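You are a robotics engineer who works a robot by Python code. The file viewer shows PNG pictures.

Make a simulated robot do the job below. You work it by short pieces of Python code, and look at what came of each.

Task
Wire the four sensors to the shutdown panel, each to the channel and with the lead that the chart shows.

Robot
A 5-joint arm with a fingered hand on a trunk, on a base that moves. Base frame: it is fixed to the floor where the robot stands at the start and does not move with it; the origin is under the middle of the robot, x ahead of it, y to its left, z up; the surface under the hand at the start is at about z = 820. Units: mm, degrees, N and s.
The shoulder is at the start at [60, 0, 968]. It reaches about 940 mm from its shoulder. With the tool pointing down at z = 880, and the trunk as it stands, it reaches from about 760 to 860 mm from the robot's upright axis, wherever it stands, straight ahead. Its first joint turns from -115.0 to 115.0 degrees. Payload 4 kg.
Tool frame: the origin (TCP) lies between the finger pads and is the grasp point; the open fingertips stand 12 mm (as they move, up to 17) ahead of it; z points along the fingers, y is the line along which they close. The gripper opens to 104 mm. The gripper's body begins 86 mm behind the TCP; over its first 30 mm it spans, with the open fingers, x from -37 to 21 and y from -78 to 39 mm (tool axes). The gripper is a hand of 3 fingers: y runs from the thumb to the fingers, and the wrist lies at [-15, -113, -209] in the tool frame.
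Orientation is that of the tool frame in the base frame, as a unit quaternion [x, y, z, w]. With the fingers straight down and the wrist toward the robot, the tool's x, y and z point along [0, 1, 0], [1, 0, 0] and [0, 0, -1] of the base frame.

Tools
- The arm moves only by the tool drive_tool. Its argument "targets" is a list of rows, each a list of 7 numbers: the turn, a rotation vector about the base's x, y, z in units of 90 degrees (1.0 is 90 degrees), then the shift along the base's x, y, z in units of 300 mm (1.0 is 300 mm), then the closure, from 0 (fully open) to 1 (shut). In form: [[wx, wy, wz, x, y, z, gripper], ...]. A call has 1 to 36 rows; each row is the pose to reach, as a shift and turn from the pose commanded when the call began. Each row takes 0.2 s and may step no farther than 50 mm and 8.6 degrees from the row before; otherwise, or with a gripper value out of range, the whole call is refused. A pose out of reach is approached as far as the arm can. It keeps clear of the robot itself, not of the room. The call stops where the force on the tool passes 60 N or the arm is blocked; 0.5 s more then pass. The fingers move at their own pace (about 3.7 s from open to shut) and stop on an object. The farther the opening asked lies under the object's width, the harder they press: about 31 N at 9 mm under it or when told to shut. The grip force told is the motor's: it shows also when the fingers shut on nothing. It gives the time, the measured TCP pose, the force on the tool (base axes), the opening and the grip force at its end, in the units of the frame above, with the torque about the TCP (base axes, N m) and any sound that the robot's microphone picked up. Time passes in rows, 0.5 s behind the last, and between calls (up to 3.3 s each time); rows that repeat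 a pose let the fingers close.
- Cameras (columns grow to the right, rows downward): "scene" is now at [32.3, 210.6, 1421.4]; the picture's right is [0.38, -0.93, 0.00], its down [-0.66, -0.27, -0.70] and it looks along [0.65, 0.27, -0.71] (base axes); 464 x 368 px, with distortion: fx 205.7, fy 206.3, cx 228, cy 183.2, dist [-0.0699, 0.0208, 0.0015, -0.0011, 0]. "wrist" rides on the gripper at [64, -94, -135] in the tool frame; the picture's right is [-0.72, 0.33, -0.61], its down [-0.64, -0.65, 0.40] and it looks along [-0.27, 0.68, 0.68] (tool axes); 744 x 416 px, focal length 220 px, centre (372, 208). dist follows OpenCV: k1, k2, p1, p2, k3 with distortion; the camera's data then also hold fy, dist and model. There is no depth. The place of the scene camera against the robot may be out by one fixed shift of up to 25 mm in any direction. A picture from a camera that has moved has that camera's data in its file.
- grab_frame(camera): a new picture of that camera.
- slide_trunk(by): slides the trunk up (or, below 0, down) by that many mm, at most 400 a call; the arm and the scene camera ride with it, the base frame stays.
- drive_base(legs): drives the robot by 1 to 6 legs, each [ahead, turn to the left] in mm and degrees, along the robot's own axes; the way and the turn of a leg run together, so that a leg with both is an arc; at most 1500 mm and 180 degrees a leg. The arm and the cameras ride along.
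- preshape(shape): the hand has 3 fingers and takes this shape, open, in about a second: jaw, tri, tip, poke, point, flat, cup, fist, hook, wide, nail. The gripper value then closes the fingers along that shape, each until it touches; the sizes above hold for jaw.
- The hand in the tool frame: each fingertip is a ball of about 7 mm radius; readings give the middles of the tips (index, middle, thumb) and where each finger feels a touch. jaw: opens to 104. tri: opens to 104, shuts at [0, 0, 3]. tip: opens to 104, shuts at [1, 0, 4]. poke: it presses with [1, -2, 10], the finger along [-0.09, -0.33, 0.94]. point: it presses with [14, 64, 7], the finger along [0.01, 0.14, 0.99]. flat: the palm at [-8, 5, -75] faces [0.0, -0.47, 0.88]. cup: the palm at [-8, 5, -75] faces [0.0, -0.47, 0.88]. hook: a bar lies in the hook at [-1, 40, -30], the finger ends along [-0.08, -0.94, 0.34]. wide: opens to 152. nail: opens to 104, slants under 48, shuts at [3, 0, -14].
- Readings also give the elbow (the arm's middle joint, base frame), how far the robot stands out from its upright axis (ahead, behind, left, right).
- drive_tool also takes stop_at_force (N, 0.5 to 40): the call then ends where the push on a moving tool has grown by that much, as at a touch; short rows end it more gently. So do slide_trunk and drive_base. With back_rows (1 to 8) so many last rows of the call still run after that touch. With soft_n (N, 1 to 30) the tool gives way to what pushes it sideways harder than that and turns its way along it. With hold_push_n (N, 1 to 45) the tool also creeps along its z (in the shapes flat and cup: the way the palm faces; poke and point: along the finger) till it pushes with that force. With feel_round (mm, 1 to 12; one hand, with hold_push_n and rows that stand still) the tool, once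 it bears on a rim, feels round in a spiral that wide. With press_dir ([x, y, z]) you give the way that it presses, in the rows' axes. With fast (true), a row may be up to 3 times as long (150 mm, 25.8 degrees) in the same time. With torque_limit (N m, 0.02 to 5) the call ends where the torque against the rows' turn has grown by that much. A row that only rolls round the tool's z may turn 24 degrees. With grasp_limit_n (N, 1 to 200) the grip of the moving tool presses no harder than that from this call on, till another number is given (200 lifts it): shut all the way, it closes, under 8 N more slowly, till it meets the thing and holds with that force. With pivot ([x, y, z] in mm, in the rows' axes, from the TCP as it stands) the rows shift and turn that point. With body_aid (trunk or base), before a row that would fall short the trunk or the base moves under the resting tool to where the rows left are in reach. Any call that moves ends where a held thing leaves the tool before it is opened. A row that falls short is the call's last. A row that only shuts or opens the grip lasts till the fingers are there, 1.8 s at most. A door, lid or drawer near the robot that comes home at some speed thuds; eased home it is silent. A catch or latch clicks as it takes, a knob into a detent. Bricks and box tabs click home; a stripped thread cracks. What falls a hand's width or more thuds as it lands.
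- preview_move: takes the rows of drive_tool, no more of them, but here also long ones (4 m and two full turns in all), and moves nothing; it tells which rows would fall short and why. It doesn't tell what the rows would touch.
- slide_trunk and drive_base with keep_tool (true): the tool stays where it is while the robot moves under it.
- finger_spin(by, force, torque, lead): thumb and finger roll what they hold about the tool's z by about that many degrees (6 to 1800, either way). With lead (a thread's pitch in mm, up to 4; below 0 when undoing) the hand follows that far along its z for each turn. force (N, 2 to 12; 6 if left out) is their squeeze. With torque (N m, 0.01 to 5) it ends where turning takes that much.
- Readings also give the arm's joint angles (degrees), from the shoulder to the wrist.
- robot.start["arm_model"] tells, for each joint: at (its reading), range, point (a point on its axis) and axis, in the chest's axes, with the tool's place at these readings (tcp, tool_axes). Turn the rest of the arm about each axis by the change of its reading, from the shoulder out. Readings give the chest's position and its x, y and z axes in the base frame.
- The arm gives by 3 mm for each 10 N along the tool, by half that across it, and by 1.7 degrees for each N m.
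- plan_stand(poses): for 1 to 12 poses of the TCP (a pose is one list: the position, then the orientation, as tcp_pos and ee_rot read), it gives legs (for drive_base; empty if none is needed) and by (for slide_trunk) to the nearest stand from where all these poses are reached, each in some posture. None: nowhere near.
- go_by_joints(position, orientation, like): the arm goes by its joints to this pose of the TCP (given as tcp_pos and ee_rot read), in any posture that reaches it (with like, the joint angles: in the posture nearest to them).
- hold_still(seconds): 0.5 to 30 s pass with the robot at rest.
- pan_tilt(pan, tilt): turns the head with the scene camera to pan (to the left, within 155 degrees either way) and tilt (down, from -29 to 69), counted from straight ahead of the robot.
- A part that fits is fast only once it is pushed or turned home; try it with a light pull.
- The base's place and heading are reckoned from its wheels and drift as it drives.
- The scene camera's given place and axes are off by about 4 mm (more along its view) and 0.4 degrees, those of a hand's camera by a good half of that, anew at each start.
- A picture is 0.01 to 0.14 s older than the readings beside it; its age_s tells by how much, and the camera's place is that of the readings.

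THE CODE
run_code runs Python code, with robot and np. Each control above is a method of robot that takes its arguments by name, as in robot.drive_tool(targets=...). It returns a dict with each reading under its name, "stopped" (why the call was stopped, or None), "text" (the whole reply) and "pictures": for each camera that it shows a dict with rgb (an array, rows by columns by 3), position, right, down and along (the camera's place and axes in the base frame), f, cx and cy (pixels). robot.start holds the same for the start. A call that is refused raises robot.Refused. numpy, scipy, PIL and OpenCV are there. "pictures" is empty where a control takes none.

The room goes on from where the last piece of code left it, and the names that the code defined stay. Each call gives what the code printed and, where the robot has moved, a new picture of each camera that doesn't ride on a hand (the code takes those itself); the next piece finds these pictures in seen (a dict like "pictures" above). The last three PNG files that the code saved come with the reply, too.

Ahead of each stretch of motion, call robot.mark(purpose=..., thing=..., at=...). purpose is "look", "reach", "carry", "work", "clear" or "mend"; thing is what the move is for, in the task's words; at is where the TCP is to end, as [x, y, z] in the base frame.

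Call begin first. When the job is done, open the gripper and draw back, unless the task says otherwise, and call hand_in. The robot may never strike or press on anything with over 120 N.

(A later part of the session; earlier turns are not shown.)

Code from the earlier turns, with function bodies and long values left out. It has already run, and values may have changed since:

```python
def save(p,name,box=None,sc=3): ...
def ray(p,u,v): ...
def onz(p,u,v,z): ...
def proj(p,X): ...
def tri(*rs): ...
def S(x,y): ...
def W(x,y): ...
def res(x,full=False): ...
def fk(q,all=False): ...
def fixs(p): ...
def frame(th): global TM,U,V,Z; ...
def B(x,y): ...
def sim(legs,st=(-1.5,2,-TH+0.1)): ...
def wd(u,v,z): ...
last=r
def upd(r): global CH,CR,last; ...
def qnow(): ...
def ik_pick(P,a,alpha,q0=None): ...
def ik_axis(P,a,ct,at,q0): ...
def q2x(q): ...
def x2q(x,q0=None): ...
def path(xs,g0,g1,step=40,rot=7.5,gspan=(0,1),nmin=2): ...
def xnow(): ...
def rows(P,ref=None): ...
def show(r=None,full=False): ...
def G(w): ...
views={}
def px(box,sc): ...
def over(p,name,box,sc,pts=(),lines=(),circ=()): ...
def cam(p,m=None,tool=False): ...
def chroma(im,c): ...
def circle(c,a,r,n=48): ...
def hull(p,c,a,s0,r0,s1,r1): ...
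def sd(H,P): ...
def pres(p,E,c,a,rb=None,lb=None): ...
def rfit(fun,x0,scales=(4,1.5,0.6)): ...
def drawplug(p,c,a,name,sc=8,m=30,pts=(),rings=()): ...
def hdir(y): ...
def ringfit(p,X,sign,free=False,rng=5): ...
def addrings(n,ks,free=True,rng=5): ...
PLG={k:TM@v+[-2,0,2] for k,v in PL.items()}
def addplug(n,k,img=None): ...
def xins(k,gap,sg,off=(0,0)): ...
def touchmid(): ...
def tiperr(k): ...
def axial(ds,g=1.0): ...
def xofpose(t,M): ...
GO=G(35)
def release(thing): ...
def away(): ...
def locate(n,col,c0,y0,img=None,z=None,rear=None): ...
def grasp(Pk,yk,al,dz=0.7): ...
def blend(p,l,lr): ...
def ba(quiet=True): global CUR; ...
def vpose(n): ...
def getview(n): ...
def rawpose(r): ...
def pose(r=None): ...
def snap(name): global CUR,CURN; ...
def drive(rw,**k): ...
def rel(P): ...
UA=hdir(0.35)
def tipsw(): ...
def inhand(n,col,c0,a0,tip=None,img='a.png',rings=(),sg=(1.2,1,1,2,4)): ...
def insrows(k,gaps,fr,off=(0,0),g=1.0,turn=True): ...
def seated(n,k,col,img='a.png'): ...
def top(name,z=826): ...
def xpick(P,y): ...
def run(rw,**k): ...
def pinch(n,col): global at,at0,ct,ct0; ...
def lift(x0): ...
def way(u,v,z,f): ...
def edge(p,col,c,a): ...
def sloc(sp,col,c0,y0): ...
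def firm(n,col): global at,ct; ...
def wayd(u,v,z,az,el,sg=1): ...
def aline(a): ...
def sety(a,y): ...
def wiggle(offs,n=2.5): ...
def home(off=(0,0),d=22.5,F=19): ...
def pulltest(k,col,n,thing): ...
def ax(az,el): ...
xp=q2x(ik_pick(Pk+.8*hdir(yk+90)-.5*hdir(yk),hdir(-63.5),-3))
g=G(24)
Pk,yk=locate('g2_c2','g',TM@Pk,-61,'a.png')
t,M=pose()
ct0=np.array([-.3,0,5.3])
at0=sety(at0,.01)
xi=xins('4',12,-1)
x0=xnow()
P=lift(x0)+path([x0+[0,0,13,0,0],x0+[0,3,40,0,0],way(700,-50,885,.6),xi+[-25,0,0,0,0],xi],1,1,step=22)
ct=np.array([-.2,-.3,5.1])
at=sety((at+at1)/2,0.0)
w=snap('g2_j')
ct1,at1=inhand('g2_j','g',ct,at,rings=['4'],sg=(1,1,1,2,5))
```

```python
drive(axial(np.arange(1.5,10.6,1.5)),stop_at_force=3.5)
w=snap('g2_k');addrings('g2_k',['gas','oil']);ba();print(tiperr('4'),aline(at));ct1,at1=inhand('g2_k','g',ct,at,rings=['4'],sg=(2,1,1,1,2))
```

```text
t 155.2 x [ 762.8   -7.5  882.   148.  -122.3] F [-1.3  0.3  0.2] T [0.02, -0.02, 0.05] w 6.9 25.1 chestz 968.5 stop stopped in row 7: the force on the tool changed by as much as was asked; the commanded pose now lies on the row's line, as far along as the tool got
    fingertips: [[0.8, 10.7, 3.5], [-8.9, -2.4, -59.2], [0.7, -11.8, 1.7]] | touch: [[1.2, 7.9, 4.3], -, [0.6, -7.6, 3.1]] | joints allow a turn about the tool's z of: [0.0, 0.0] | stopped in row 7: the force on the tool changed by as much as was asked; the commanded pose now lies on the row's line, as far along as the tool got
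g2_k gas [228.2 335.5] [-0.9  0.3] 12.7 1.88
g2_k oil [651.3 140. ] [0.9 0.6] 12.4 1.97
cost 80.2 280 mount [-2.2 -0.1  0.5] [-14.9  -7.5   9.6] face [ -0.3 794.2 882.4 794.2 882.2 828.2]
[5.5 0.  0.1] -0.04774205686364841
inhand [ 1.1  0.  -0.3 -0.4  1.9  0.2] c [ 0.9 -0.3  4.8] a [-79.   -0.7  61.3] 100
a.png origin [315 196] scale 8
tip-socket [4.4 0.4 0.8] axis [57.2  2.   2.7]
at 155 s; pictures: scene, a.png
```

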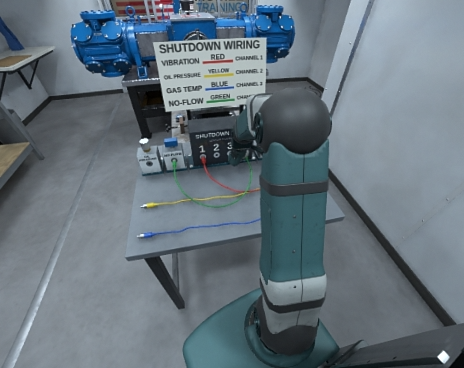

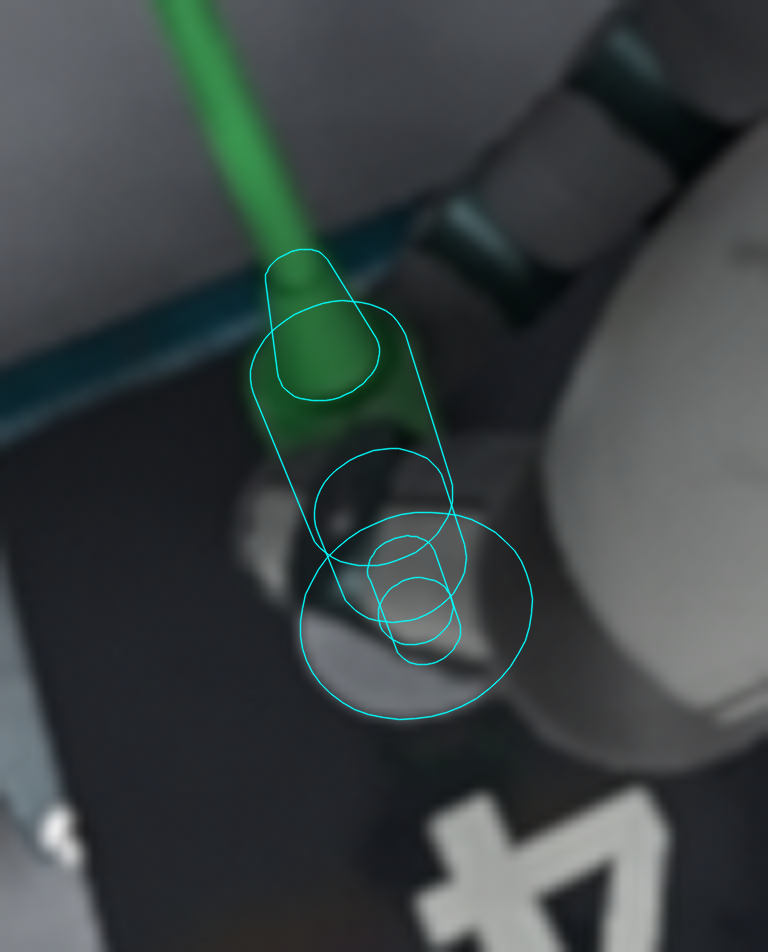

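```python
drive(axial(np.arange(1.5,7.6,1.5)),stop_at_force=7)
w=snap('g2_l');addrings('g2_l',['gas','oil']);ba();print(tiperr('4'),aline(at));ct1,at1=inhand('g2_l','g',ct,at,rings=['4'],sg=(2,1,1,1,2))
```

```text
t 156.8 x [ 765.3   -5.7  882.   148.1 -122.3] F [-1.6  0.1 -1.6] T [0.03, 0.06, -0.05] w 6.6 31.3 chestz 968.5 stop stopped in row 5: the force on the tool changed by as much as was asked; the commanded pose now lies on the row's line, as far along as the tool got
    fingertips: [[0.8, 10.7, 3.5], [-8.9, -2.4, -59.2], [1.4, -11.0, 2.2]] | touch: [[1.3, 7.8, 3.3], -, [1.5, -7.1, 1.5]] | joints allow a turn about the tool's z of: [0.0, 0.0] | stopped in row 5: the force on the tool changed by as much as was asked; the commanded pose now lies on the row's line, as far along as the tool got
g2_l gas [224.5 334.7] [-0.2 -0.2] 12.7 1.89
g2_l oil [651.6 137.8] [ 0.3 -0.5] 12.4 1.98
cost 80.5 284 mount [-2.2 -0.1  0.5] [-14.8  -7.7   9.7] face [ -0.3 794.2 882.4 794.2 882.2 828.1]
[8.  1.5 0.5] -0.059567474234982674
inhand [ 0.8 -0.  -0.4 -0.6  0.5  0.3] c [ 0.6 -0.3  4.7] a [-77.4  -1.   63.3] 93
a.png origin [316 196] scale 8
tip-socket [7.1 1.3 0.8] axis [57.3  0.8  1.8]
at 157 s; pictures: scene, a.png
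```

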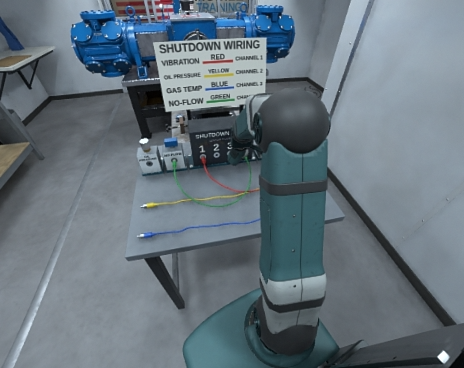

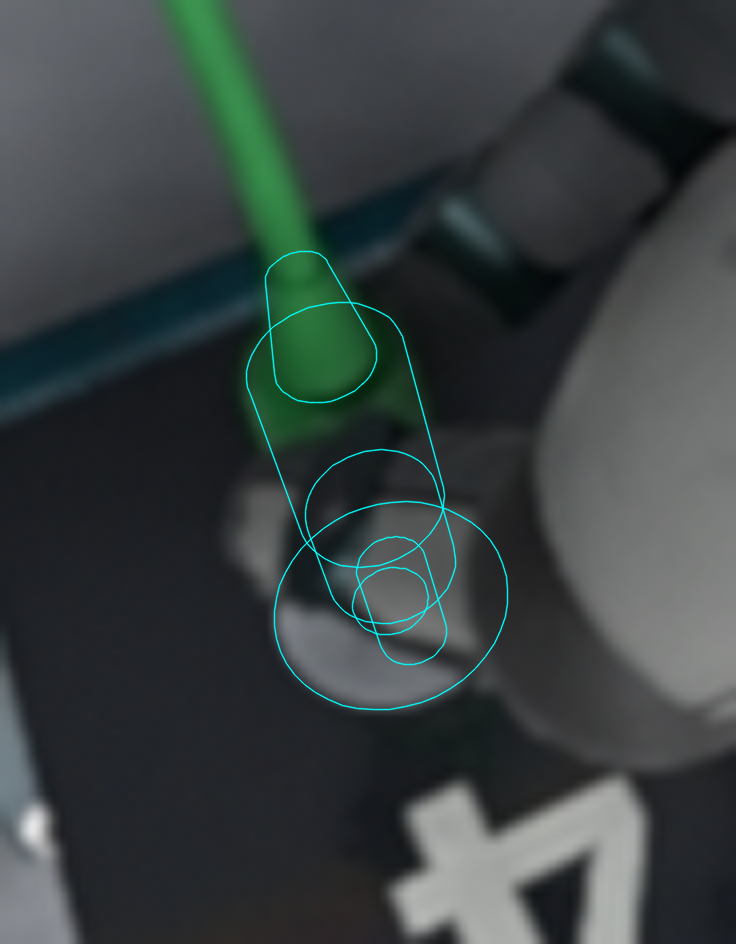

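```python
r=home((-.4,-.3),d=19.5,F=19);print(tiperr('4'))
w=snap('g2_m');seated('g2_m','4','g')
def pulltest(k,col,n,thing):
    F=float(np.array(last['ft_force'])@UA);d=(F-3.5)/1.75
    r=drive(axial([d*.4,d*.75,d]));F=float(np.array(r['ft_force'])@UA)
    if F<2: r=drive(axial([(F-4.5)/1.6]));F=float(np.array(r['ft_force'])@UA)
    snap(n);dp=seated(n,k,col);print('pull',F)
    if F>2: release(thing);w=snap(n+'r');seated(n+'r',k,col);save(w,'b.png',None,2)
if 'snap' in r['text']: pulltest('4','g','g2_o','green lead, plug in channel 4');sp=top('c.png')
```

```text
t 159.8 x [ 772.4   -5.9  882.9  148.8 -122.3] F [-7.7 -0.5  1.8] T [-0.03, -0.01, 0.03] w 6.6 31.1 chestz 968.5 stop stopped in row 12: the force on the tool changed by as much as was asked; the commanded pose now lies on the row's line, as far along as the tool got
    fingertips: [[0.8, 10.7, 3.5], [-8.9, -2.4, -59.2], [1.0, -11.8, 1.6]] | touch: [[1.3, 8.0, 4.1], -, [2.1, -7.2, 2.5]] | joints allow a turn about the tool's z of: [0.0, 0.0] | heard: snap | stopped in row 12: the force on the tool changed by as much as was asked; the commanded pose now lies on the row's line, as far along as the tool got
[14.9  1.4  0.8]
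seated 4 depth,side [11.2  0.7] 57
a.png origin [314 195] scale 6
t 160.8 x [ 770.9   -6.   881.8  148.2 -122.3] F [ 4.   2.1 -0.8] T [-0.02, 0.03, 0.0] w 7.2 29.5 chestz 968.5 stop None
    fingertips: [[1.1, 12.1, 3.9], [-9.1, -1.2, -60.7], [1.4, -11.0, 2.0]] | touch: [[1.0, 8.3, 4.0], -, [1.3, -6.8, 2.1]] | joints allow a turn about the tool's z of: [0.0, 0.0]
seated 4 depth,side [11.4 -0. ] 58
a.png origin [316 197] scale 6
pull 3.996499505320391
t 161.9 x [ 769.4   -6.7  882.9  148.3 -122.3] F [ 0.6 -0.9 -0.1] T [0.0, -0.02, 0.0] w 36.6 0.1 chestz 968.5 stop None
    mean force: [0.97, 0.83, -0.02] | fingertips: [[-0.3, 24.8, 3.7], [-7.8, -4.6, -49.4], [-0.1, -25.9, 3.1]] | joints allow a turn about the tool's z of: [0.0, 0.0]
seated 4 depth,side [12.5  0.8] 100
a.png origin [316 198] scale 6
at 162 s; pictures: scene, a.png, b.png, c.png
```

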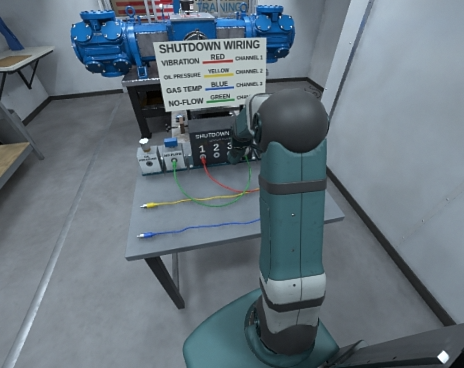

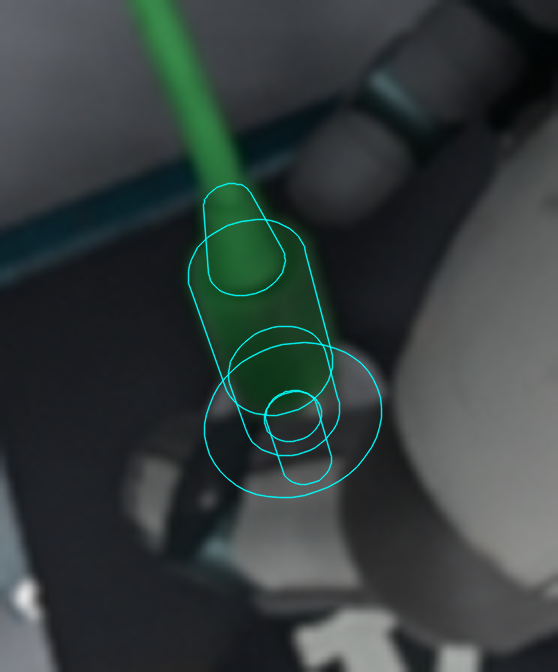

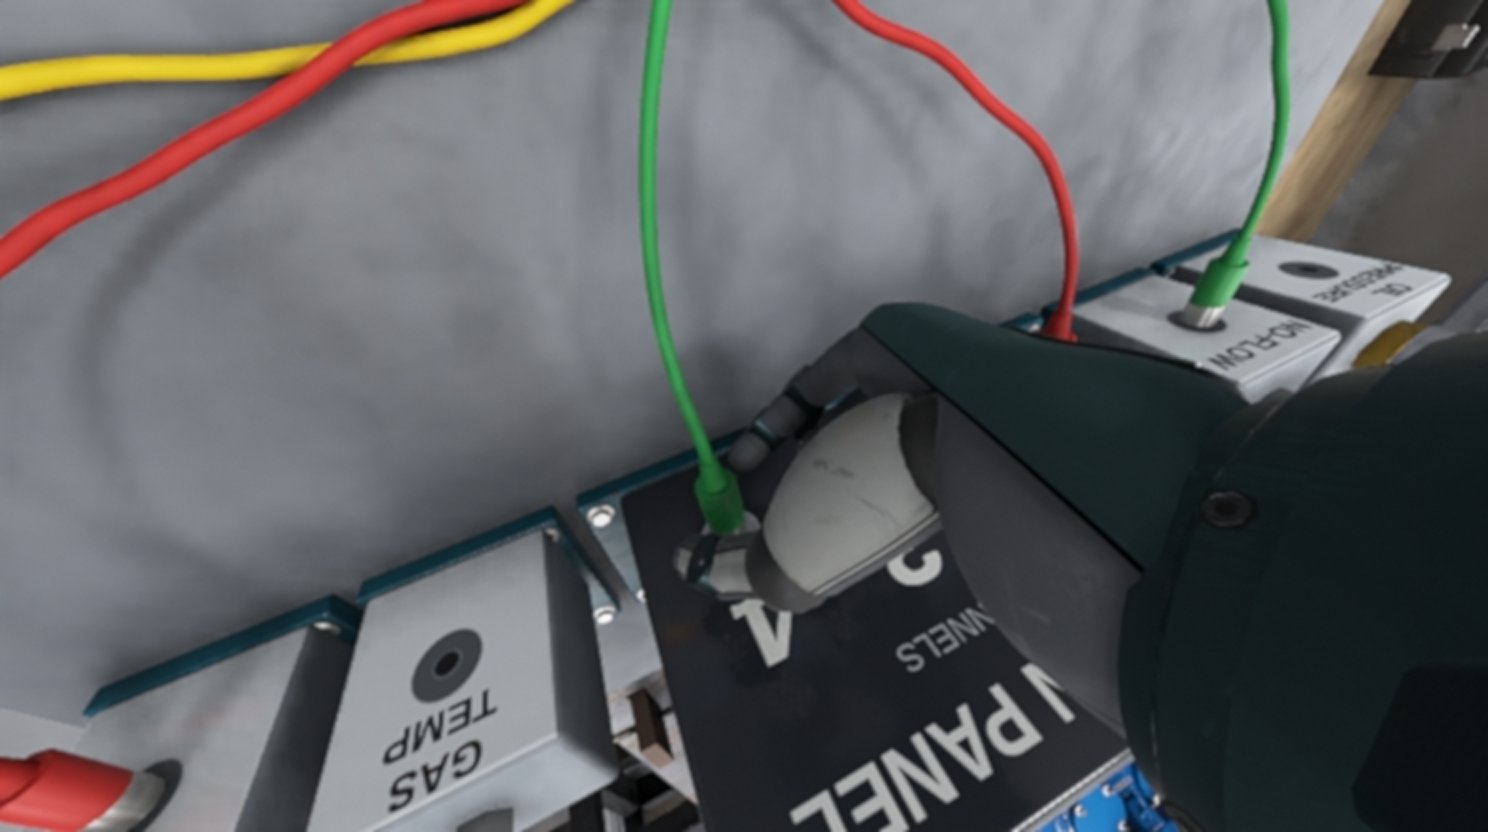

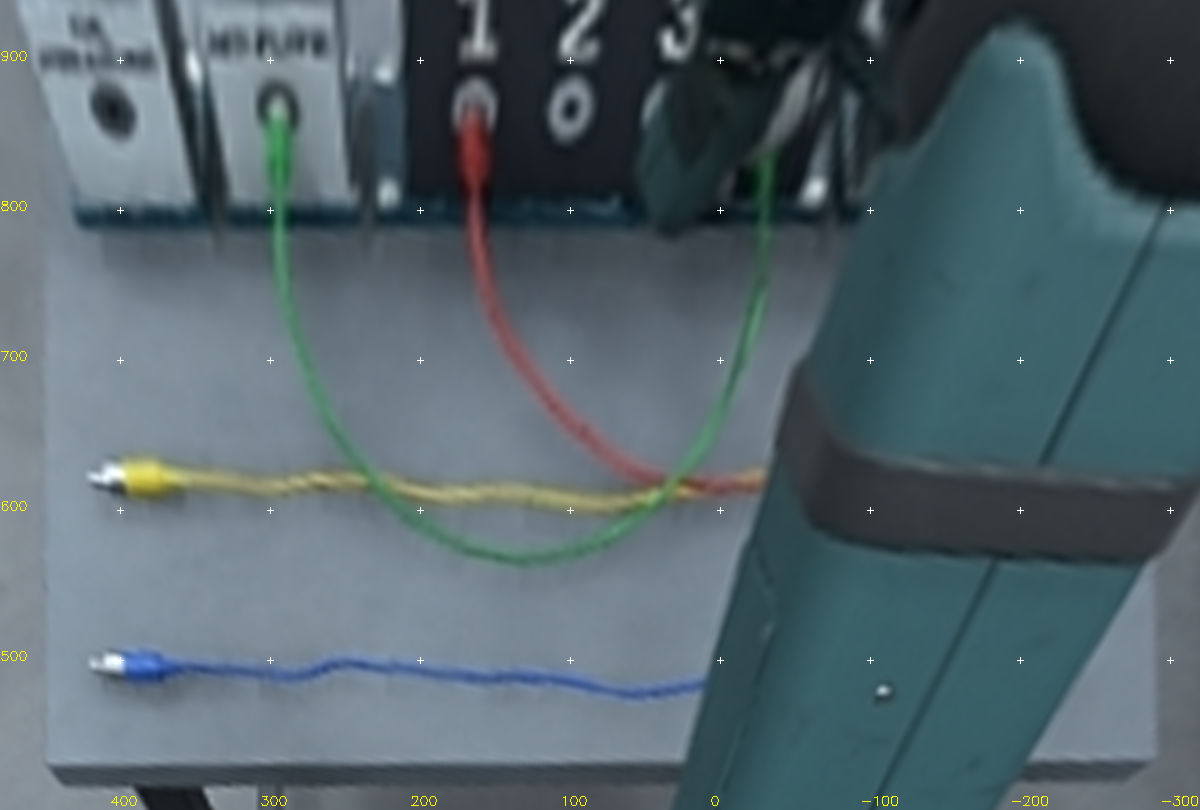

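```python
def grid(n,name,x0=3):
    p=cam(views[n],tool=True);L=[np.array([[x0,y,z] for z in range(-80,21,5)]) for y in range(0,61,10)]+[np.array([[x0,y,z] for y in range(0,61,5)]) for z in range(-80,21,20)]
    q=dict(p);q['rgb']=(255*(p['rgb']/255.)**.6).astype(np.uint8)
    over(q,name,(330,130,480,290),7,lines=L,pts=[np.array([x0,0,0.]),np.array([x0,30,-40.])])
grid('greenL_v','a.png');grid('greenL_g','b.png')
save(sp,'c.png',(190,105,290,185),10)
```

```text
at 162 s; pictures: a.png, b.png, c.png
```

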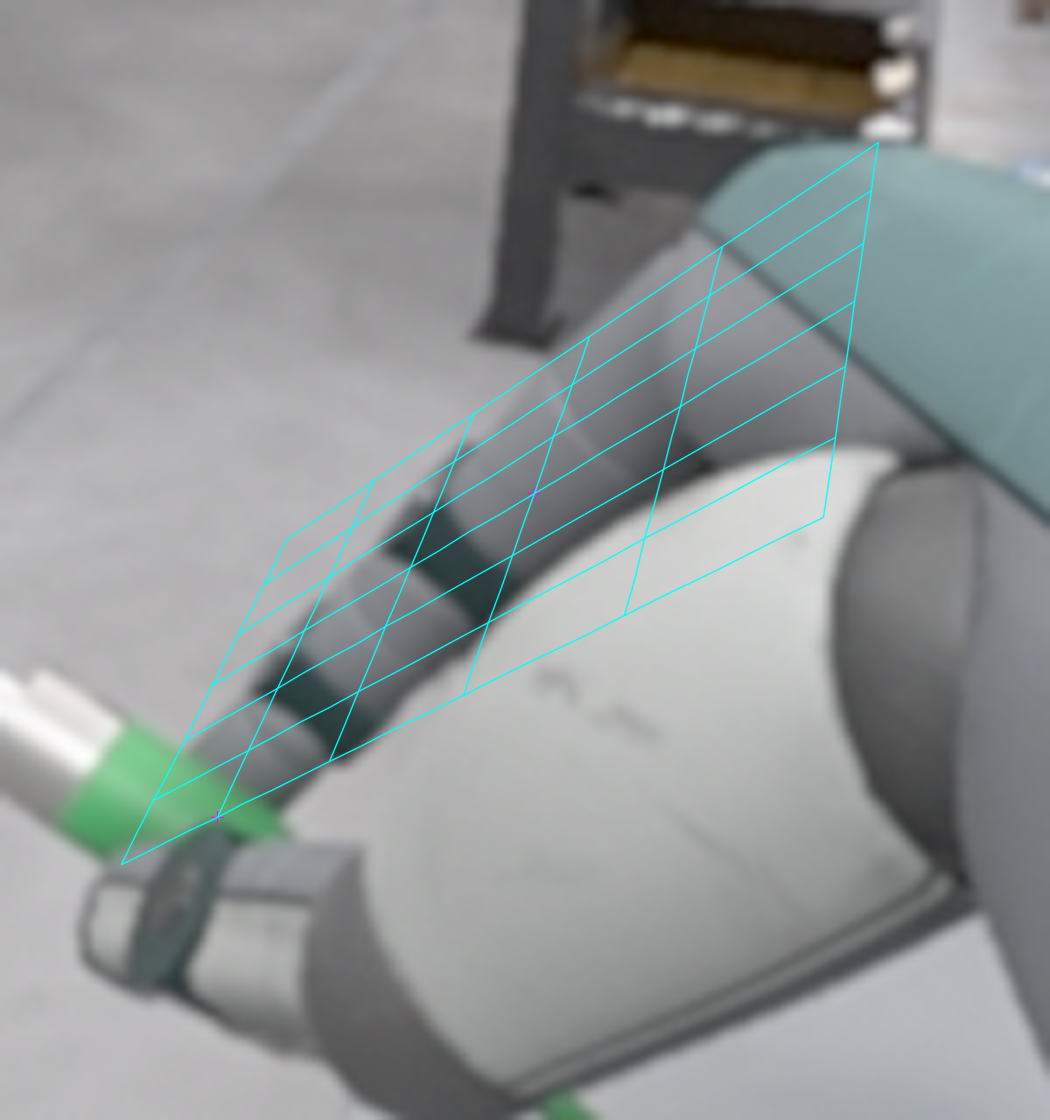

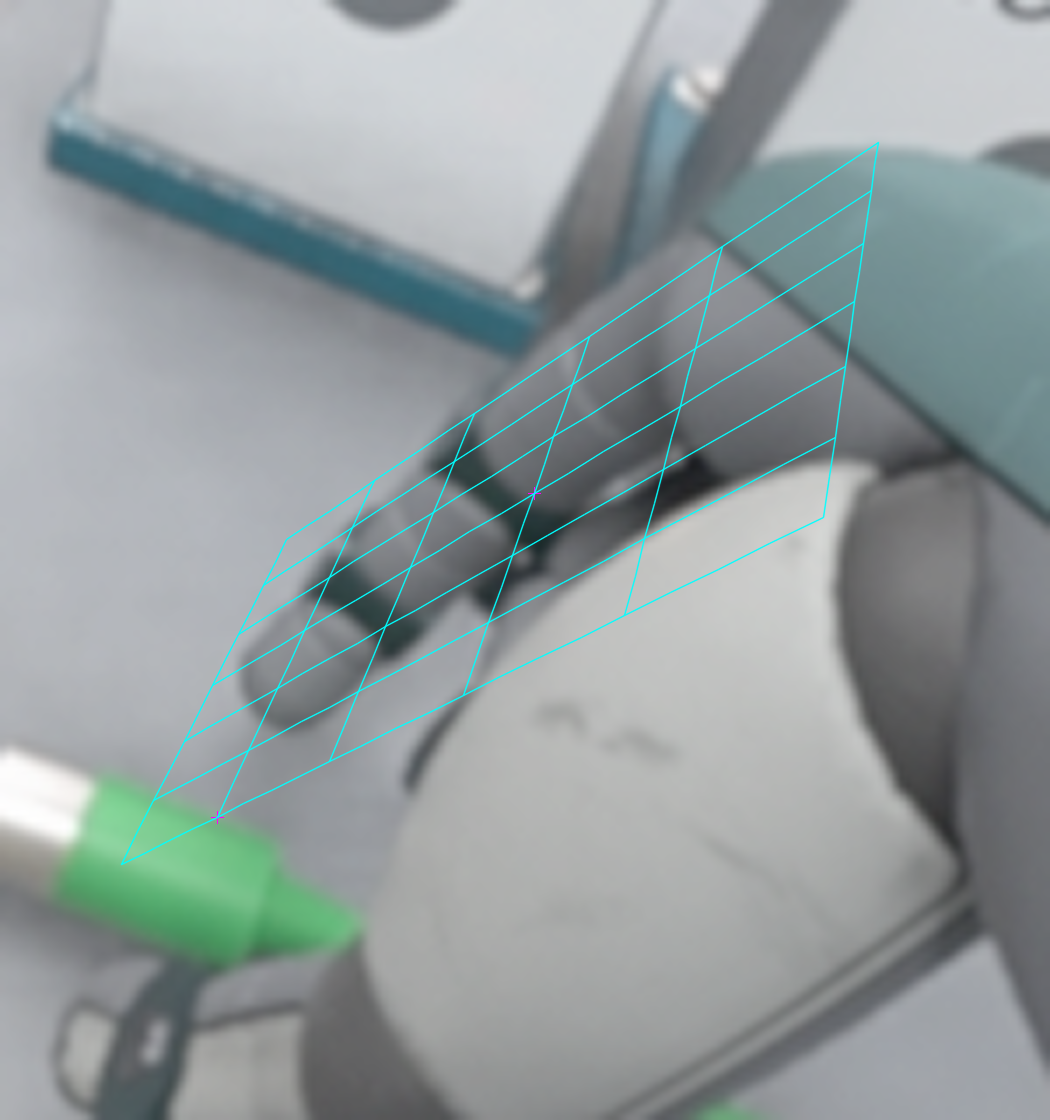

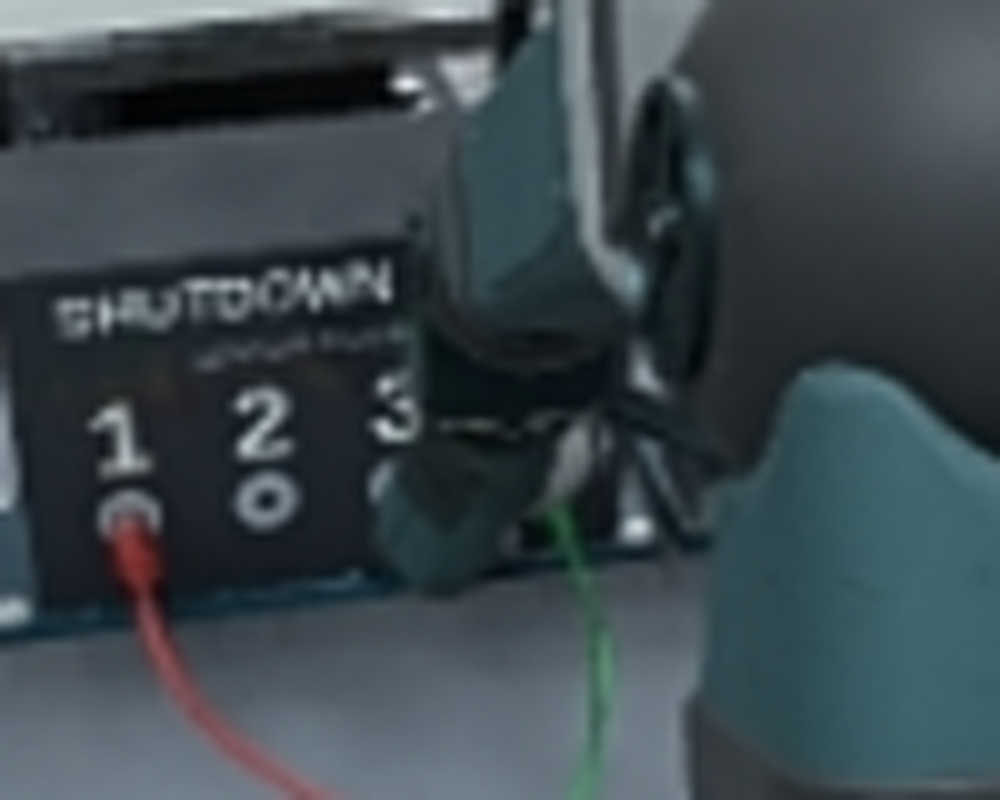

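```python
Pk,yk=wd(*PLG['yelR']),-89.4
xp=xpick(Pk,yk);A=away();print(xp,A[-1])
mid=A[-1]*.5+xp*.5;mid[:3]=[650,-90,965]
robot.mark(purpose='reach',thing='yellow lead, right plug',at=list(fk(x2q(xp))[0]))
P=path(A+[mid,xp+[-25,-30,85,0,0],xp+[-3,-20,25,0,0],xp+[0,0,5,0,0]],GO,GO,step=32,rot=8)
for t,M,g in P: print(TM@(t+M@[0,25,4]),TM@(t+M@[0,-25,3]))
run(rel(P))
w=snap('yelR_g');Pk,yk=locate('yelR_g','y',TM@Pk,yk,'a.png');save(w,'b.png',None,2);sp=top('c.png')
```

```text
[ 622.1 -200.8  827.9  136.7  -39.7] [ 720.1   26.7  918.6  148.3 -122.3]
[758.3  19.6 873.9] [758.  -13.7 911.2]
[734.5  27.2 891.6] [733.1  -6.9 928.2]
[715.3  17.  907.3] [709.3 -18.8 941.8]
[703.8   1.7 917.6] [692.7 -34.9 949.8]
[694.7 -14.8 925.4] [678.5 -51.5 955.2]
[686.9 -32.2 931.4] [665.6 -68.3 958.7]
[679.8 -50.4 935.8] [653.5 -85.  960.5]
[673.1 -69.2 938.5] [ 642.1 -101.6  960.5]
[666.8 -88.6 939.4] [ 631.4 -118.1  958.8]
[ 660.6 -108.6  938.5] [ 621.3 -134.6  955.2]
[ 654.6 -129.1  935.9] [ 611.8 -150.9  949.8]
[ 648.7 -149.9  931.3] [ 603.1 -167.1  942.6]
[ 643.1 -171.1  924.3] [ 595.4 -183.3  932.9]
[ 638.2 -192.5  913.5] [ 589.  -199.2  919.5]
[ 635.8 -212.8  894.1] [ 586.  -214.2  897.6]
[ 640.1 -219.   864.9] [ 590.1 -217.8  866.9]
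[ 645.3 -209.6  842.5] [ 595.3 -209.   844.3]
[ 647.1 -201.4  832.9] [ 597.1 -201.5  834.7]
t 165.9 x [ 620.5 -200.   832.6  136.8  -39.5] F [-0.8  0.4 -0.1] T [-0.02, -0.01, -0.02] w 36.6 0.0 chestz 968.5 stop None
    fingertips: [[-0.3, 24.8, 3.7], [-9.2, -2.8, -47.2], [-0.1, -25.9, 3.1]] | joints allow a turn about the tool's z of: [0.0, 0.0]
yelR_g y [ 622.  -202.2  -88.4] inl 157
a.png origin [315 202] scale 8
at 166 s; pictures: scene, a.png, b.png, c.png
```

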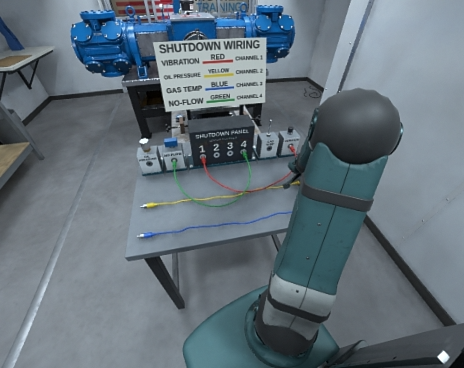

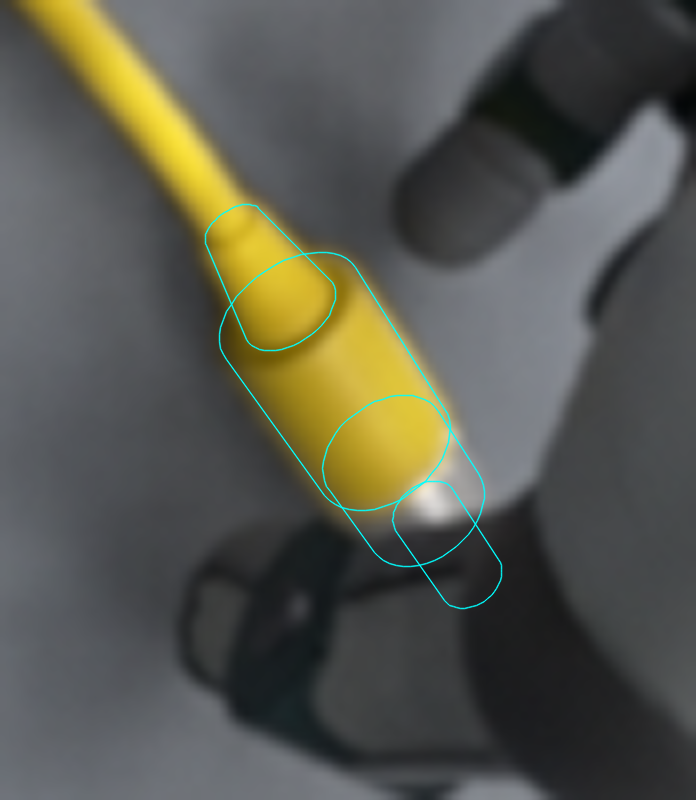

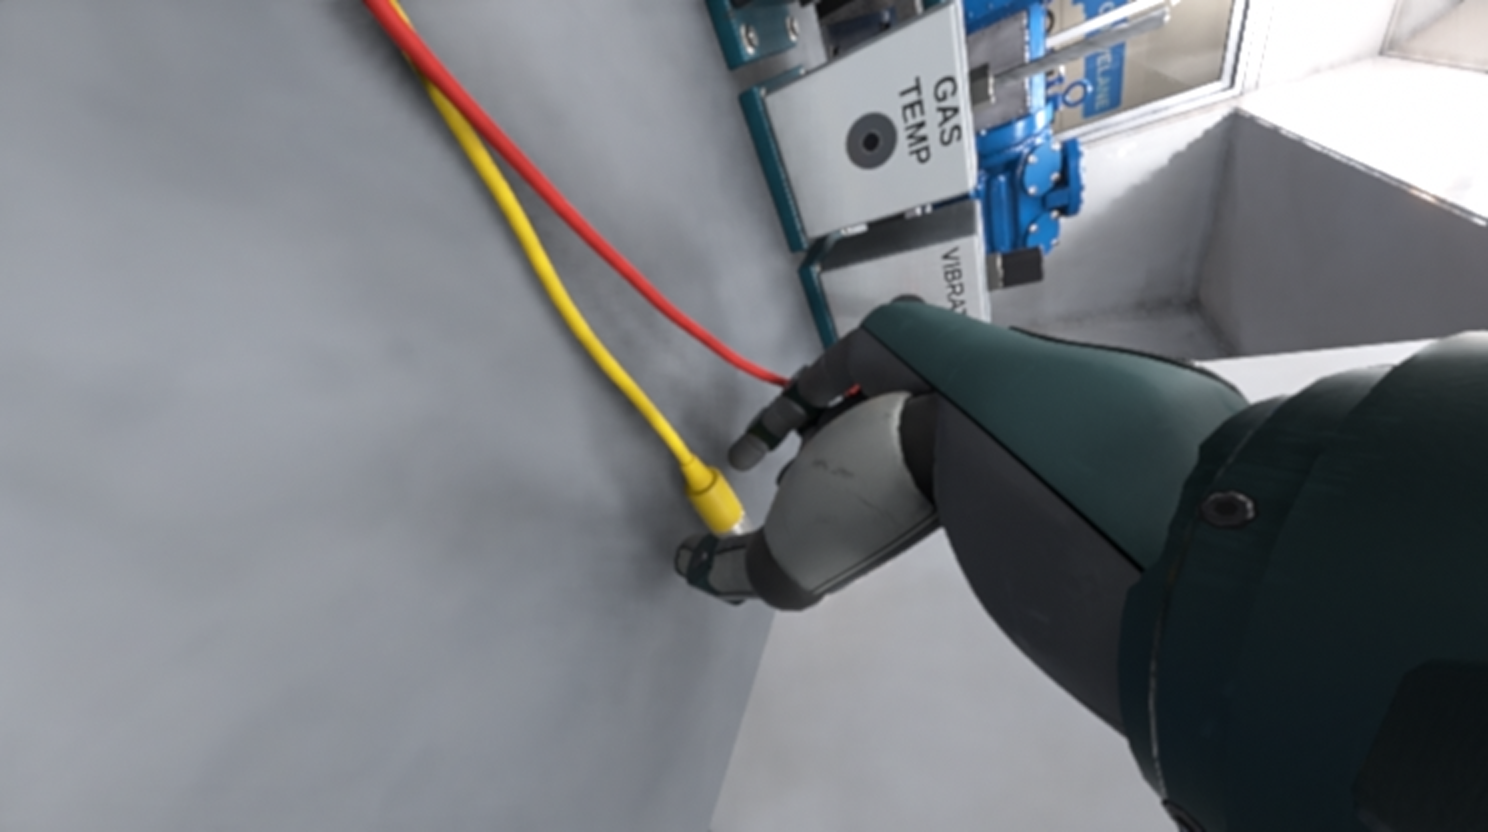

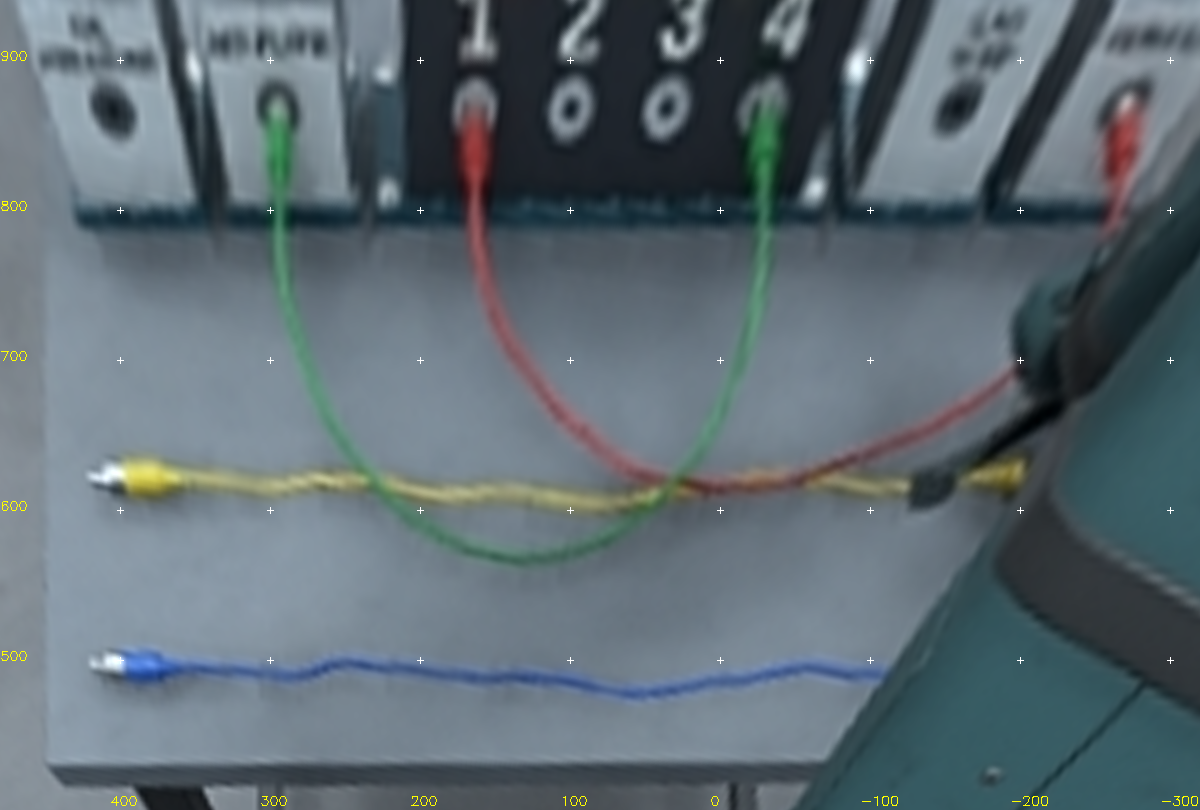

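```python
addrings('yelR_g',['gas']);addplug('yelR_g','yelR');ba();Pk,yk=wd(*PLG['yelR']),-89.2
pinch('yelR_c','y');firm('yelR_f','y');print(aline(at0))
ct,at=inhand('yelR_f','y',ct0,sety(at0,aline(at0)*.6),sg=(1,1,1,3,.4));ctT,atT=ct,at
robot.mark(purpose='carry',thing='yellow lead, plug for channel 2',at=list(fk(x2q(xins('2',-13,-1)))[0]))
x0=xnow();W_=[x0+[0,0,13,0,0],wayd(612,-200,858,-90,5,-1),wayd(545,-185,885,-97,14,-1),wayd(480,-160,905,-97,18,-1)];print(np.array(W_),[x2q(x) for x in W_])
```

```text
yelR_g gas [435.   70.5] [1.1 0.2] 12.6 2.0
yelR_g yelR [ 622.  -202.   -88.6] inl 155
cost 82.6 288 mount [-2.2 -0.1  0.5] [-14.4  -8.1   9.2] face [ -0.3 794.1 882.4 794.2 882.2 828.2]
[ 620.4 -199.7  831.9  136.9  -39.5] [ 622.1 -199.8  828.3  136.7  -39.8]
t 169.2 x [ 621.8 -199.5  828.8  136.7  -40. ] F [-0.3  0.8  2.5] T [0.03, -0.07, 0.0] w 10.0 13.6 chestz 968.4 stop None
    mean force: [0.46, 0.21, 3.63] | fingertips: [[0.8, 9.5, 3.4], [-7.8, -2.9, -57.2], [0.6, -14.0, 2.9]] | touch: [[1.7, 6.8, 4.9], -, [0.2, -8.8, 2.3]] | joints allow a turn about the tool's z of: [0.0, 0.0]
[array([ 631.3, -199.2,  829.3]), array([ 607.8, -199.5,  830.3])]
[ 0.1 -0.5  5.3] [-89.7  -0.2  44.2]
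c.png origin [312 197] scale 6
t 169.9 x [ 621.8 -199.5  828.9  136.7  -40. ] F [-0.8 -0.2  2. ] T [0.01, -0.05, 0.03] w 8.1 30.6 chestz 968.5 stop None
    mean force: [0.13, -0.18, 2.79] | fingertips: [[0.8, 9.5, 3.4], [-8.2, -2.0, -58.7], [-0.1, -13.3, 1.1]] | touch: [[1.6, 7.0, 2.3], -, [0.4, -8.5, 1.8]] | joints allow a turn about the tool's z of: [0.0, 0.0]
[array([ 631.3, -199.3,  829.3]), array([ 608.6, -199.4,  832.2])]
inhand [-0.1 -0.7 -1.  -0.2  2.3 -0.2] c [ 0.  -1.2  4.3] a [-91.4  -0.6  40.6] 110
a.png origin [312 197] scale 8
-0.009238732530615955
inhand [-0.  -0.7 -0.9  1.3  0.1 -0.1] c [ 0.1 -1.2  4.4] a [-89.8   1.7  44. ] 106
a.png origin [312 198] scale 8
[[ 621.8 -199.5  841.9  136.7  -40. ]
 [ 613.2 -199.   858.1  125.4  -38.6]
 [ 546.2 -184.1  885.3  103.4  -36.7]
 [ 481.2 -159.1  905.2  103.5  -41.4]] [array([ 45.6,  16.8, 121.6,  -1.7, -40. ]), array([ 46.1,  12.8, 130.6, -18.1, -38.6]), array([ 48.9,   7.5, 152.5, -56.6, -36.7]), array([ 50.6,  -7. , 163.8, -53.3, -41.4])]
at 170 s; pictures: scene, c.png, a.png
```

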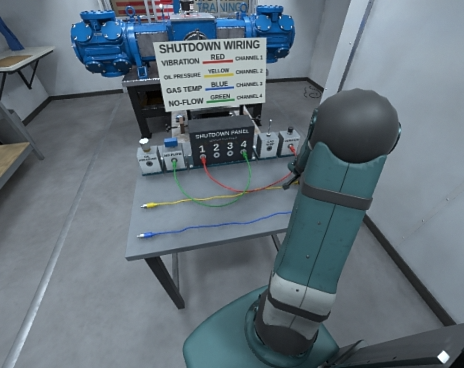

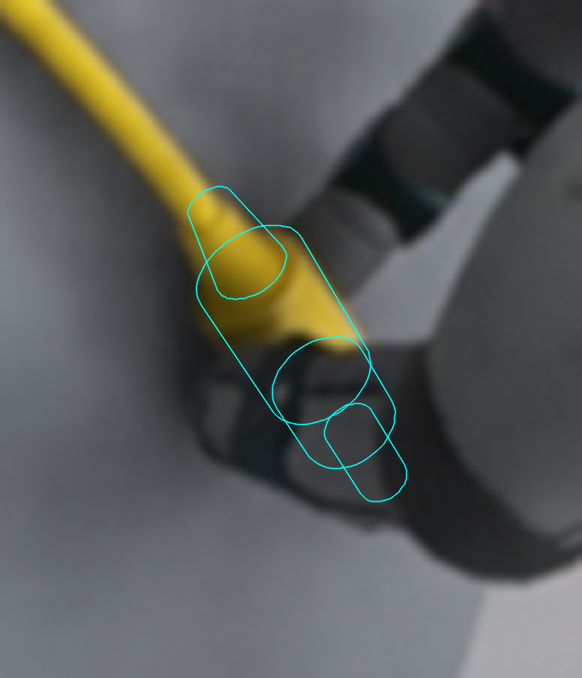

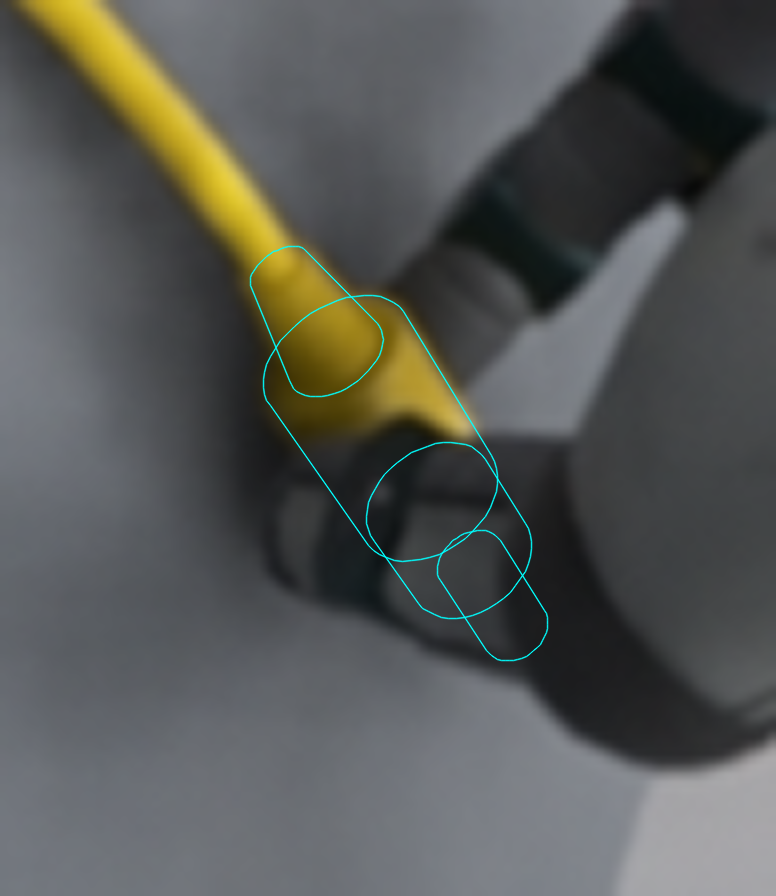

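```python
W_=np.array([x0+[0,0,13,0,0],[612,-200,862,137,-43],[545,-188,890,141,-52],[478,-162,910,146,-60]])
def desc(W_):
    for x in W_:
        q=x2q(x);a=TM@fk(q)[1]@at;print(x,q,'az',np.degrees(np.arctan2(a[1],a[0])).round(),'el',np.degrees(np.arcsin(a[2])).round())
desc(W_)
r=run(rel(lift(x0)))
if r['stopped'] is None and touchmid() is not None:
    W_[0]=xnow();run(rel(path(W_,1,1,step=25)))
w=snap('yelR_u');print(aline(at));ct,at=inhand('yelR_u','y',ct,sety(at,(aline(at)+at[1])/2),sg=(1,1,1,.7,5));save(w,'b.png',None,2);sp=top('c.png')
```

```text
[ 621.8 -199.5  841.9  136.7  -40. ] [ 45.6  16.8 121.6  -1.7 -40. ] az -88.0 el 0.0
[ 612. -200.  862.  137.  -43.] [ 46.   13.4 122.3   1.4 -43. ] az -86.0 el 2.0
[ 545. -188.  890.  141.  -52.] [ 48.1   2.1 129.7   9.2 -52. ] az -81.0 el 4.0
[ 478. -162.  910.  146.  -60.] [ 49.5  -9.8 136.7  19.1 -60. ] az -76.0 el 4.0
t 170.9 x [ 621.4 -201.2  841.   136.6  -40.2] F [-0.1  0.2  0.2] T [0.0, 0.01, -0.01] w 8.9 13.6 chestz 968.5 stop None
    fingertips: [[2.9, 9.8, 4.7], [-7.9, -1.6, -60.3], [1.6, -13.4, 2.9]] | touch: [[1.7, 5.6, 4.1], -, [0.6, -10.1, 3.0]] | joints allow a turn about the tool's z of: [0.0, 0.0]
t 173.0 x [ 479.1 -161.   911.9  146.1  -59.8] F [-0.8  0.8 -0.1] T [0.02, 0.03, 0.0] w 7.6 14.4 chestz 968.5 stop None
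    fingertips: [[1.3, 10.7, 5.0], [-8.2, -1.8, -59.9], [3.1, -13.1, 3.8]] | touch: [[1.0, 6.2, 4.1], -, [3.1, -7.7, 2.9]] | joints allow a turn about the tool's z of: [0.0, 0.0]
-0.09009082737479737
inhand [ 1.6  0.1 -0.  -0.6 -3.1 -0.5] c [ 1.7 -1.1  4.4] a [-87.2  -4.7  48.7] 107
a.png origin [313 195] scale 8
at 173 s; pictures: scene, a.png, b.png, c.png
```

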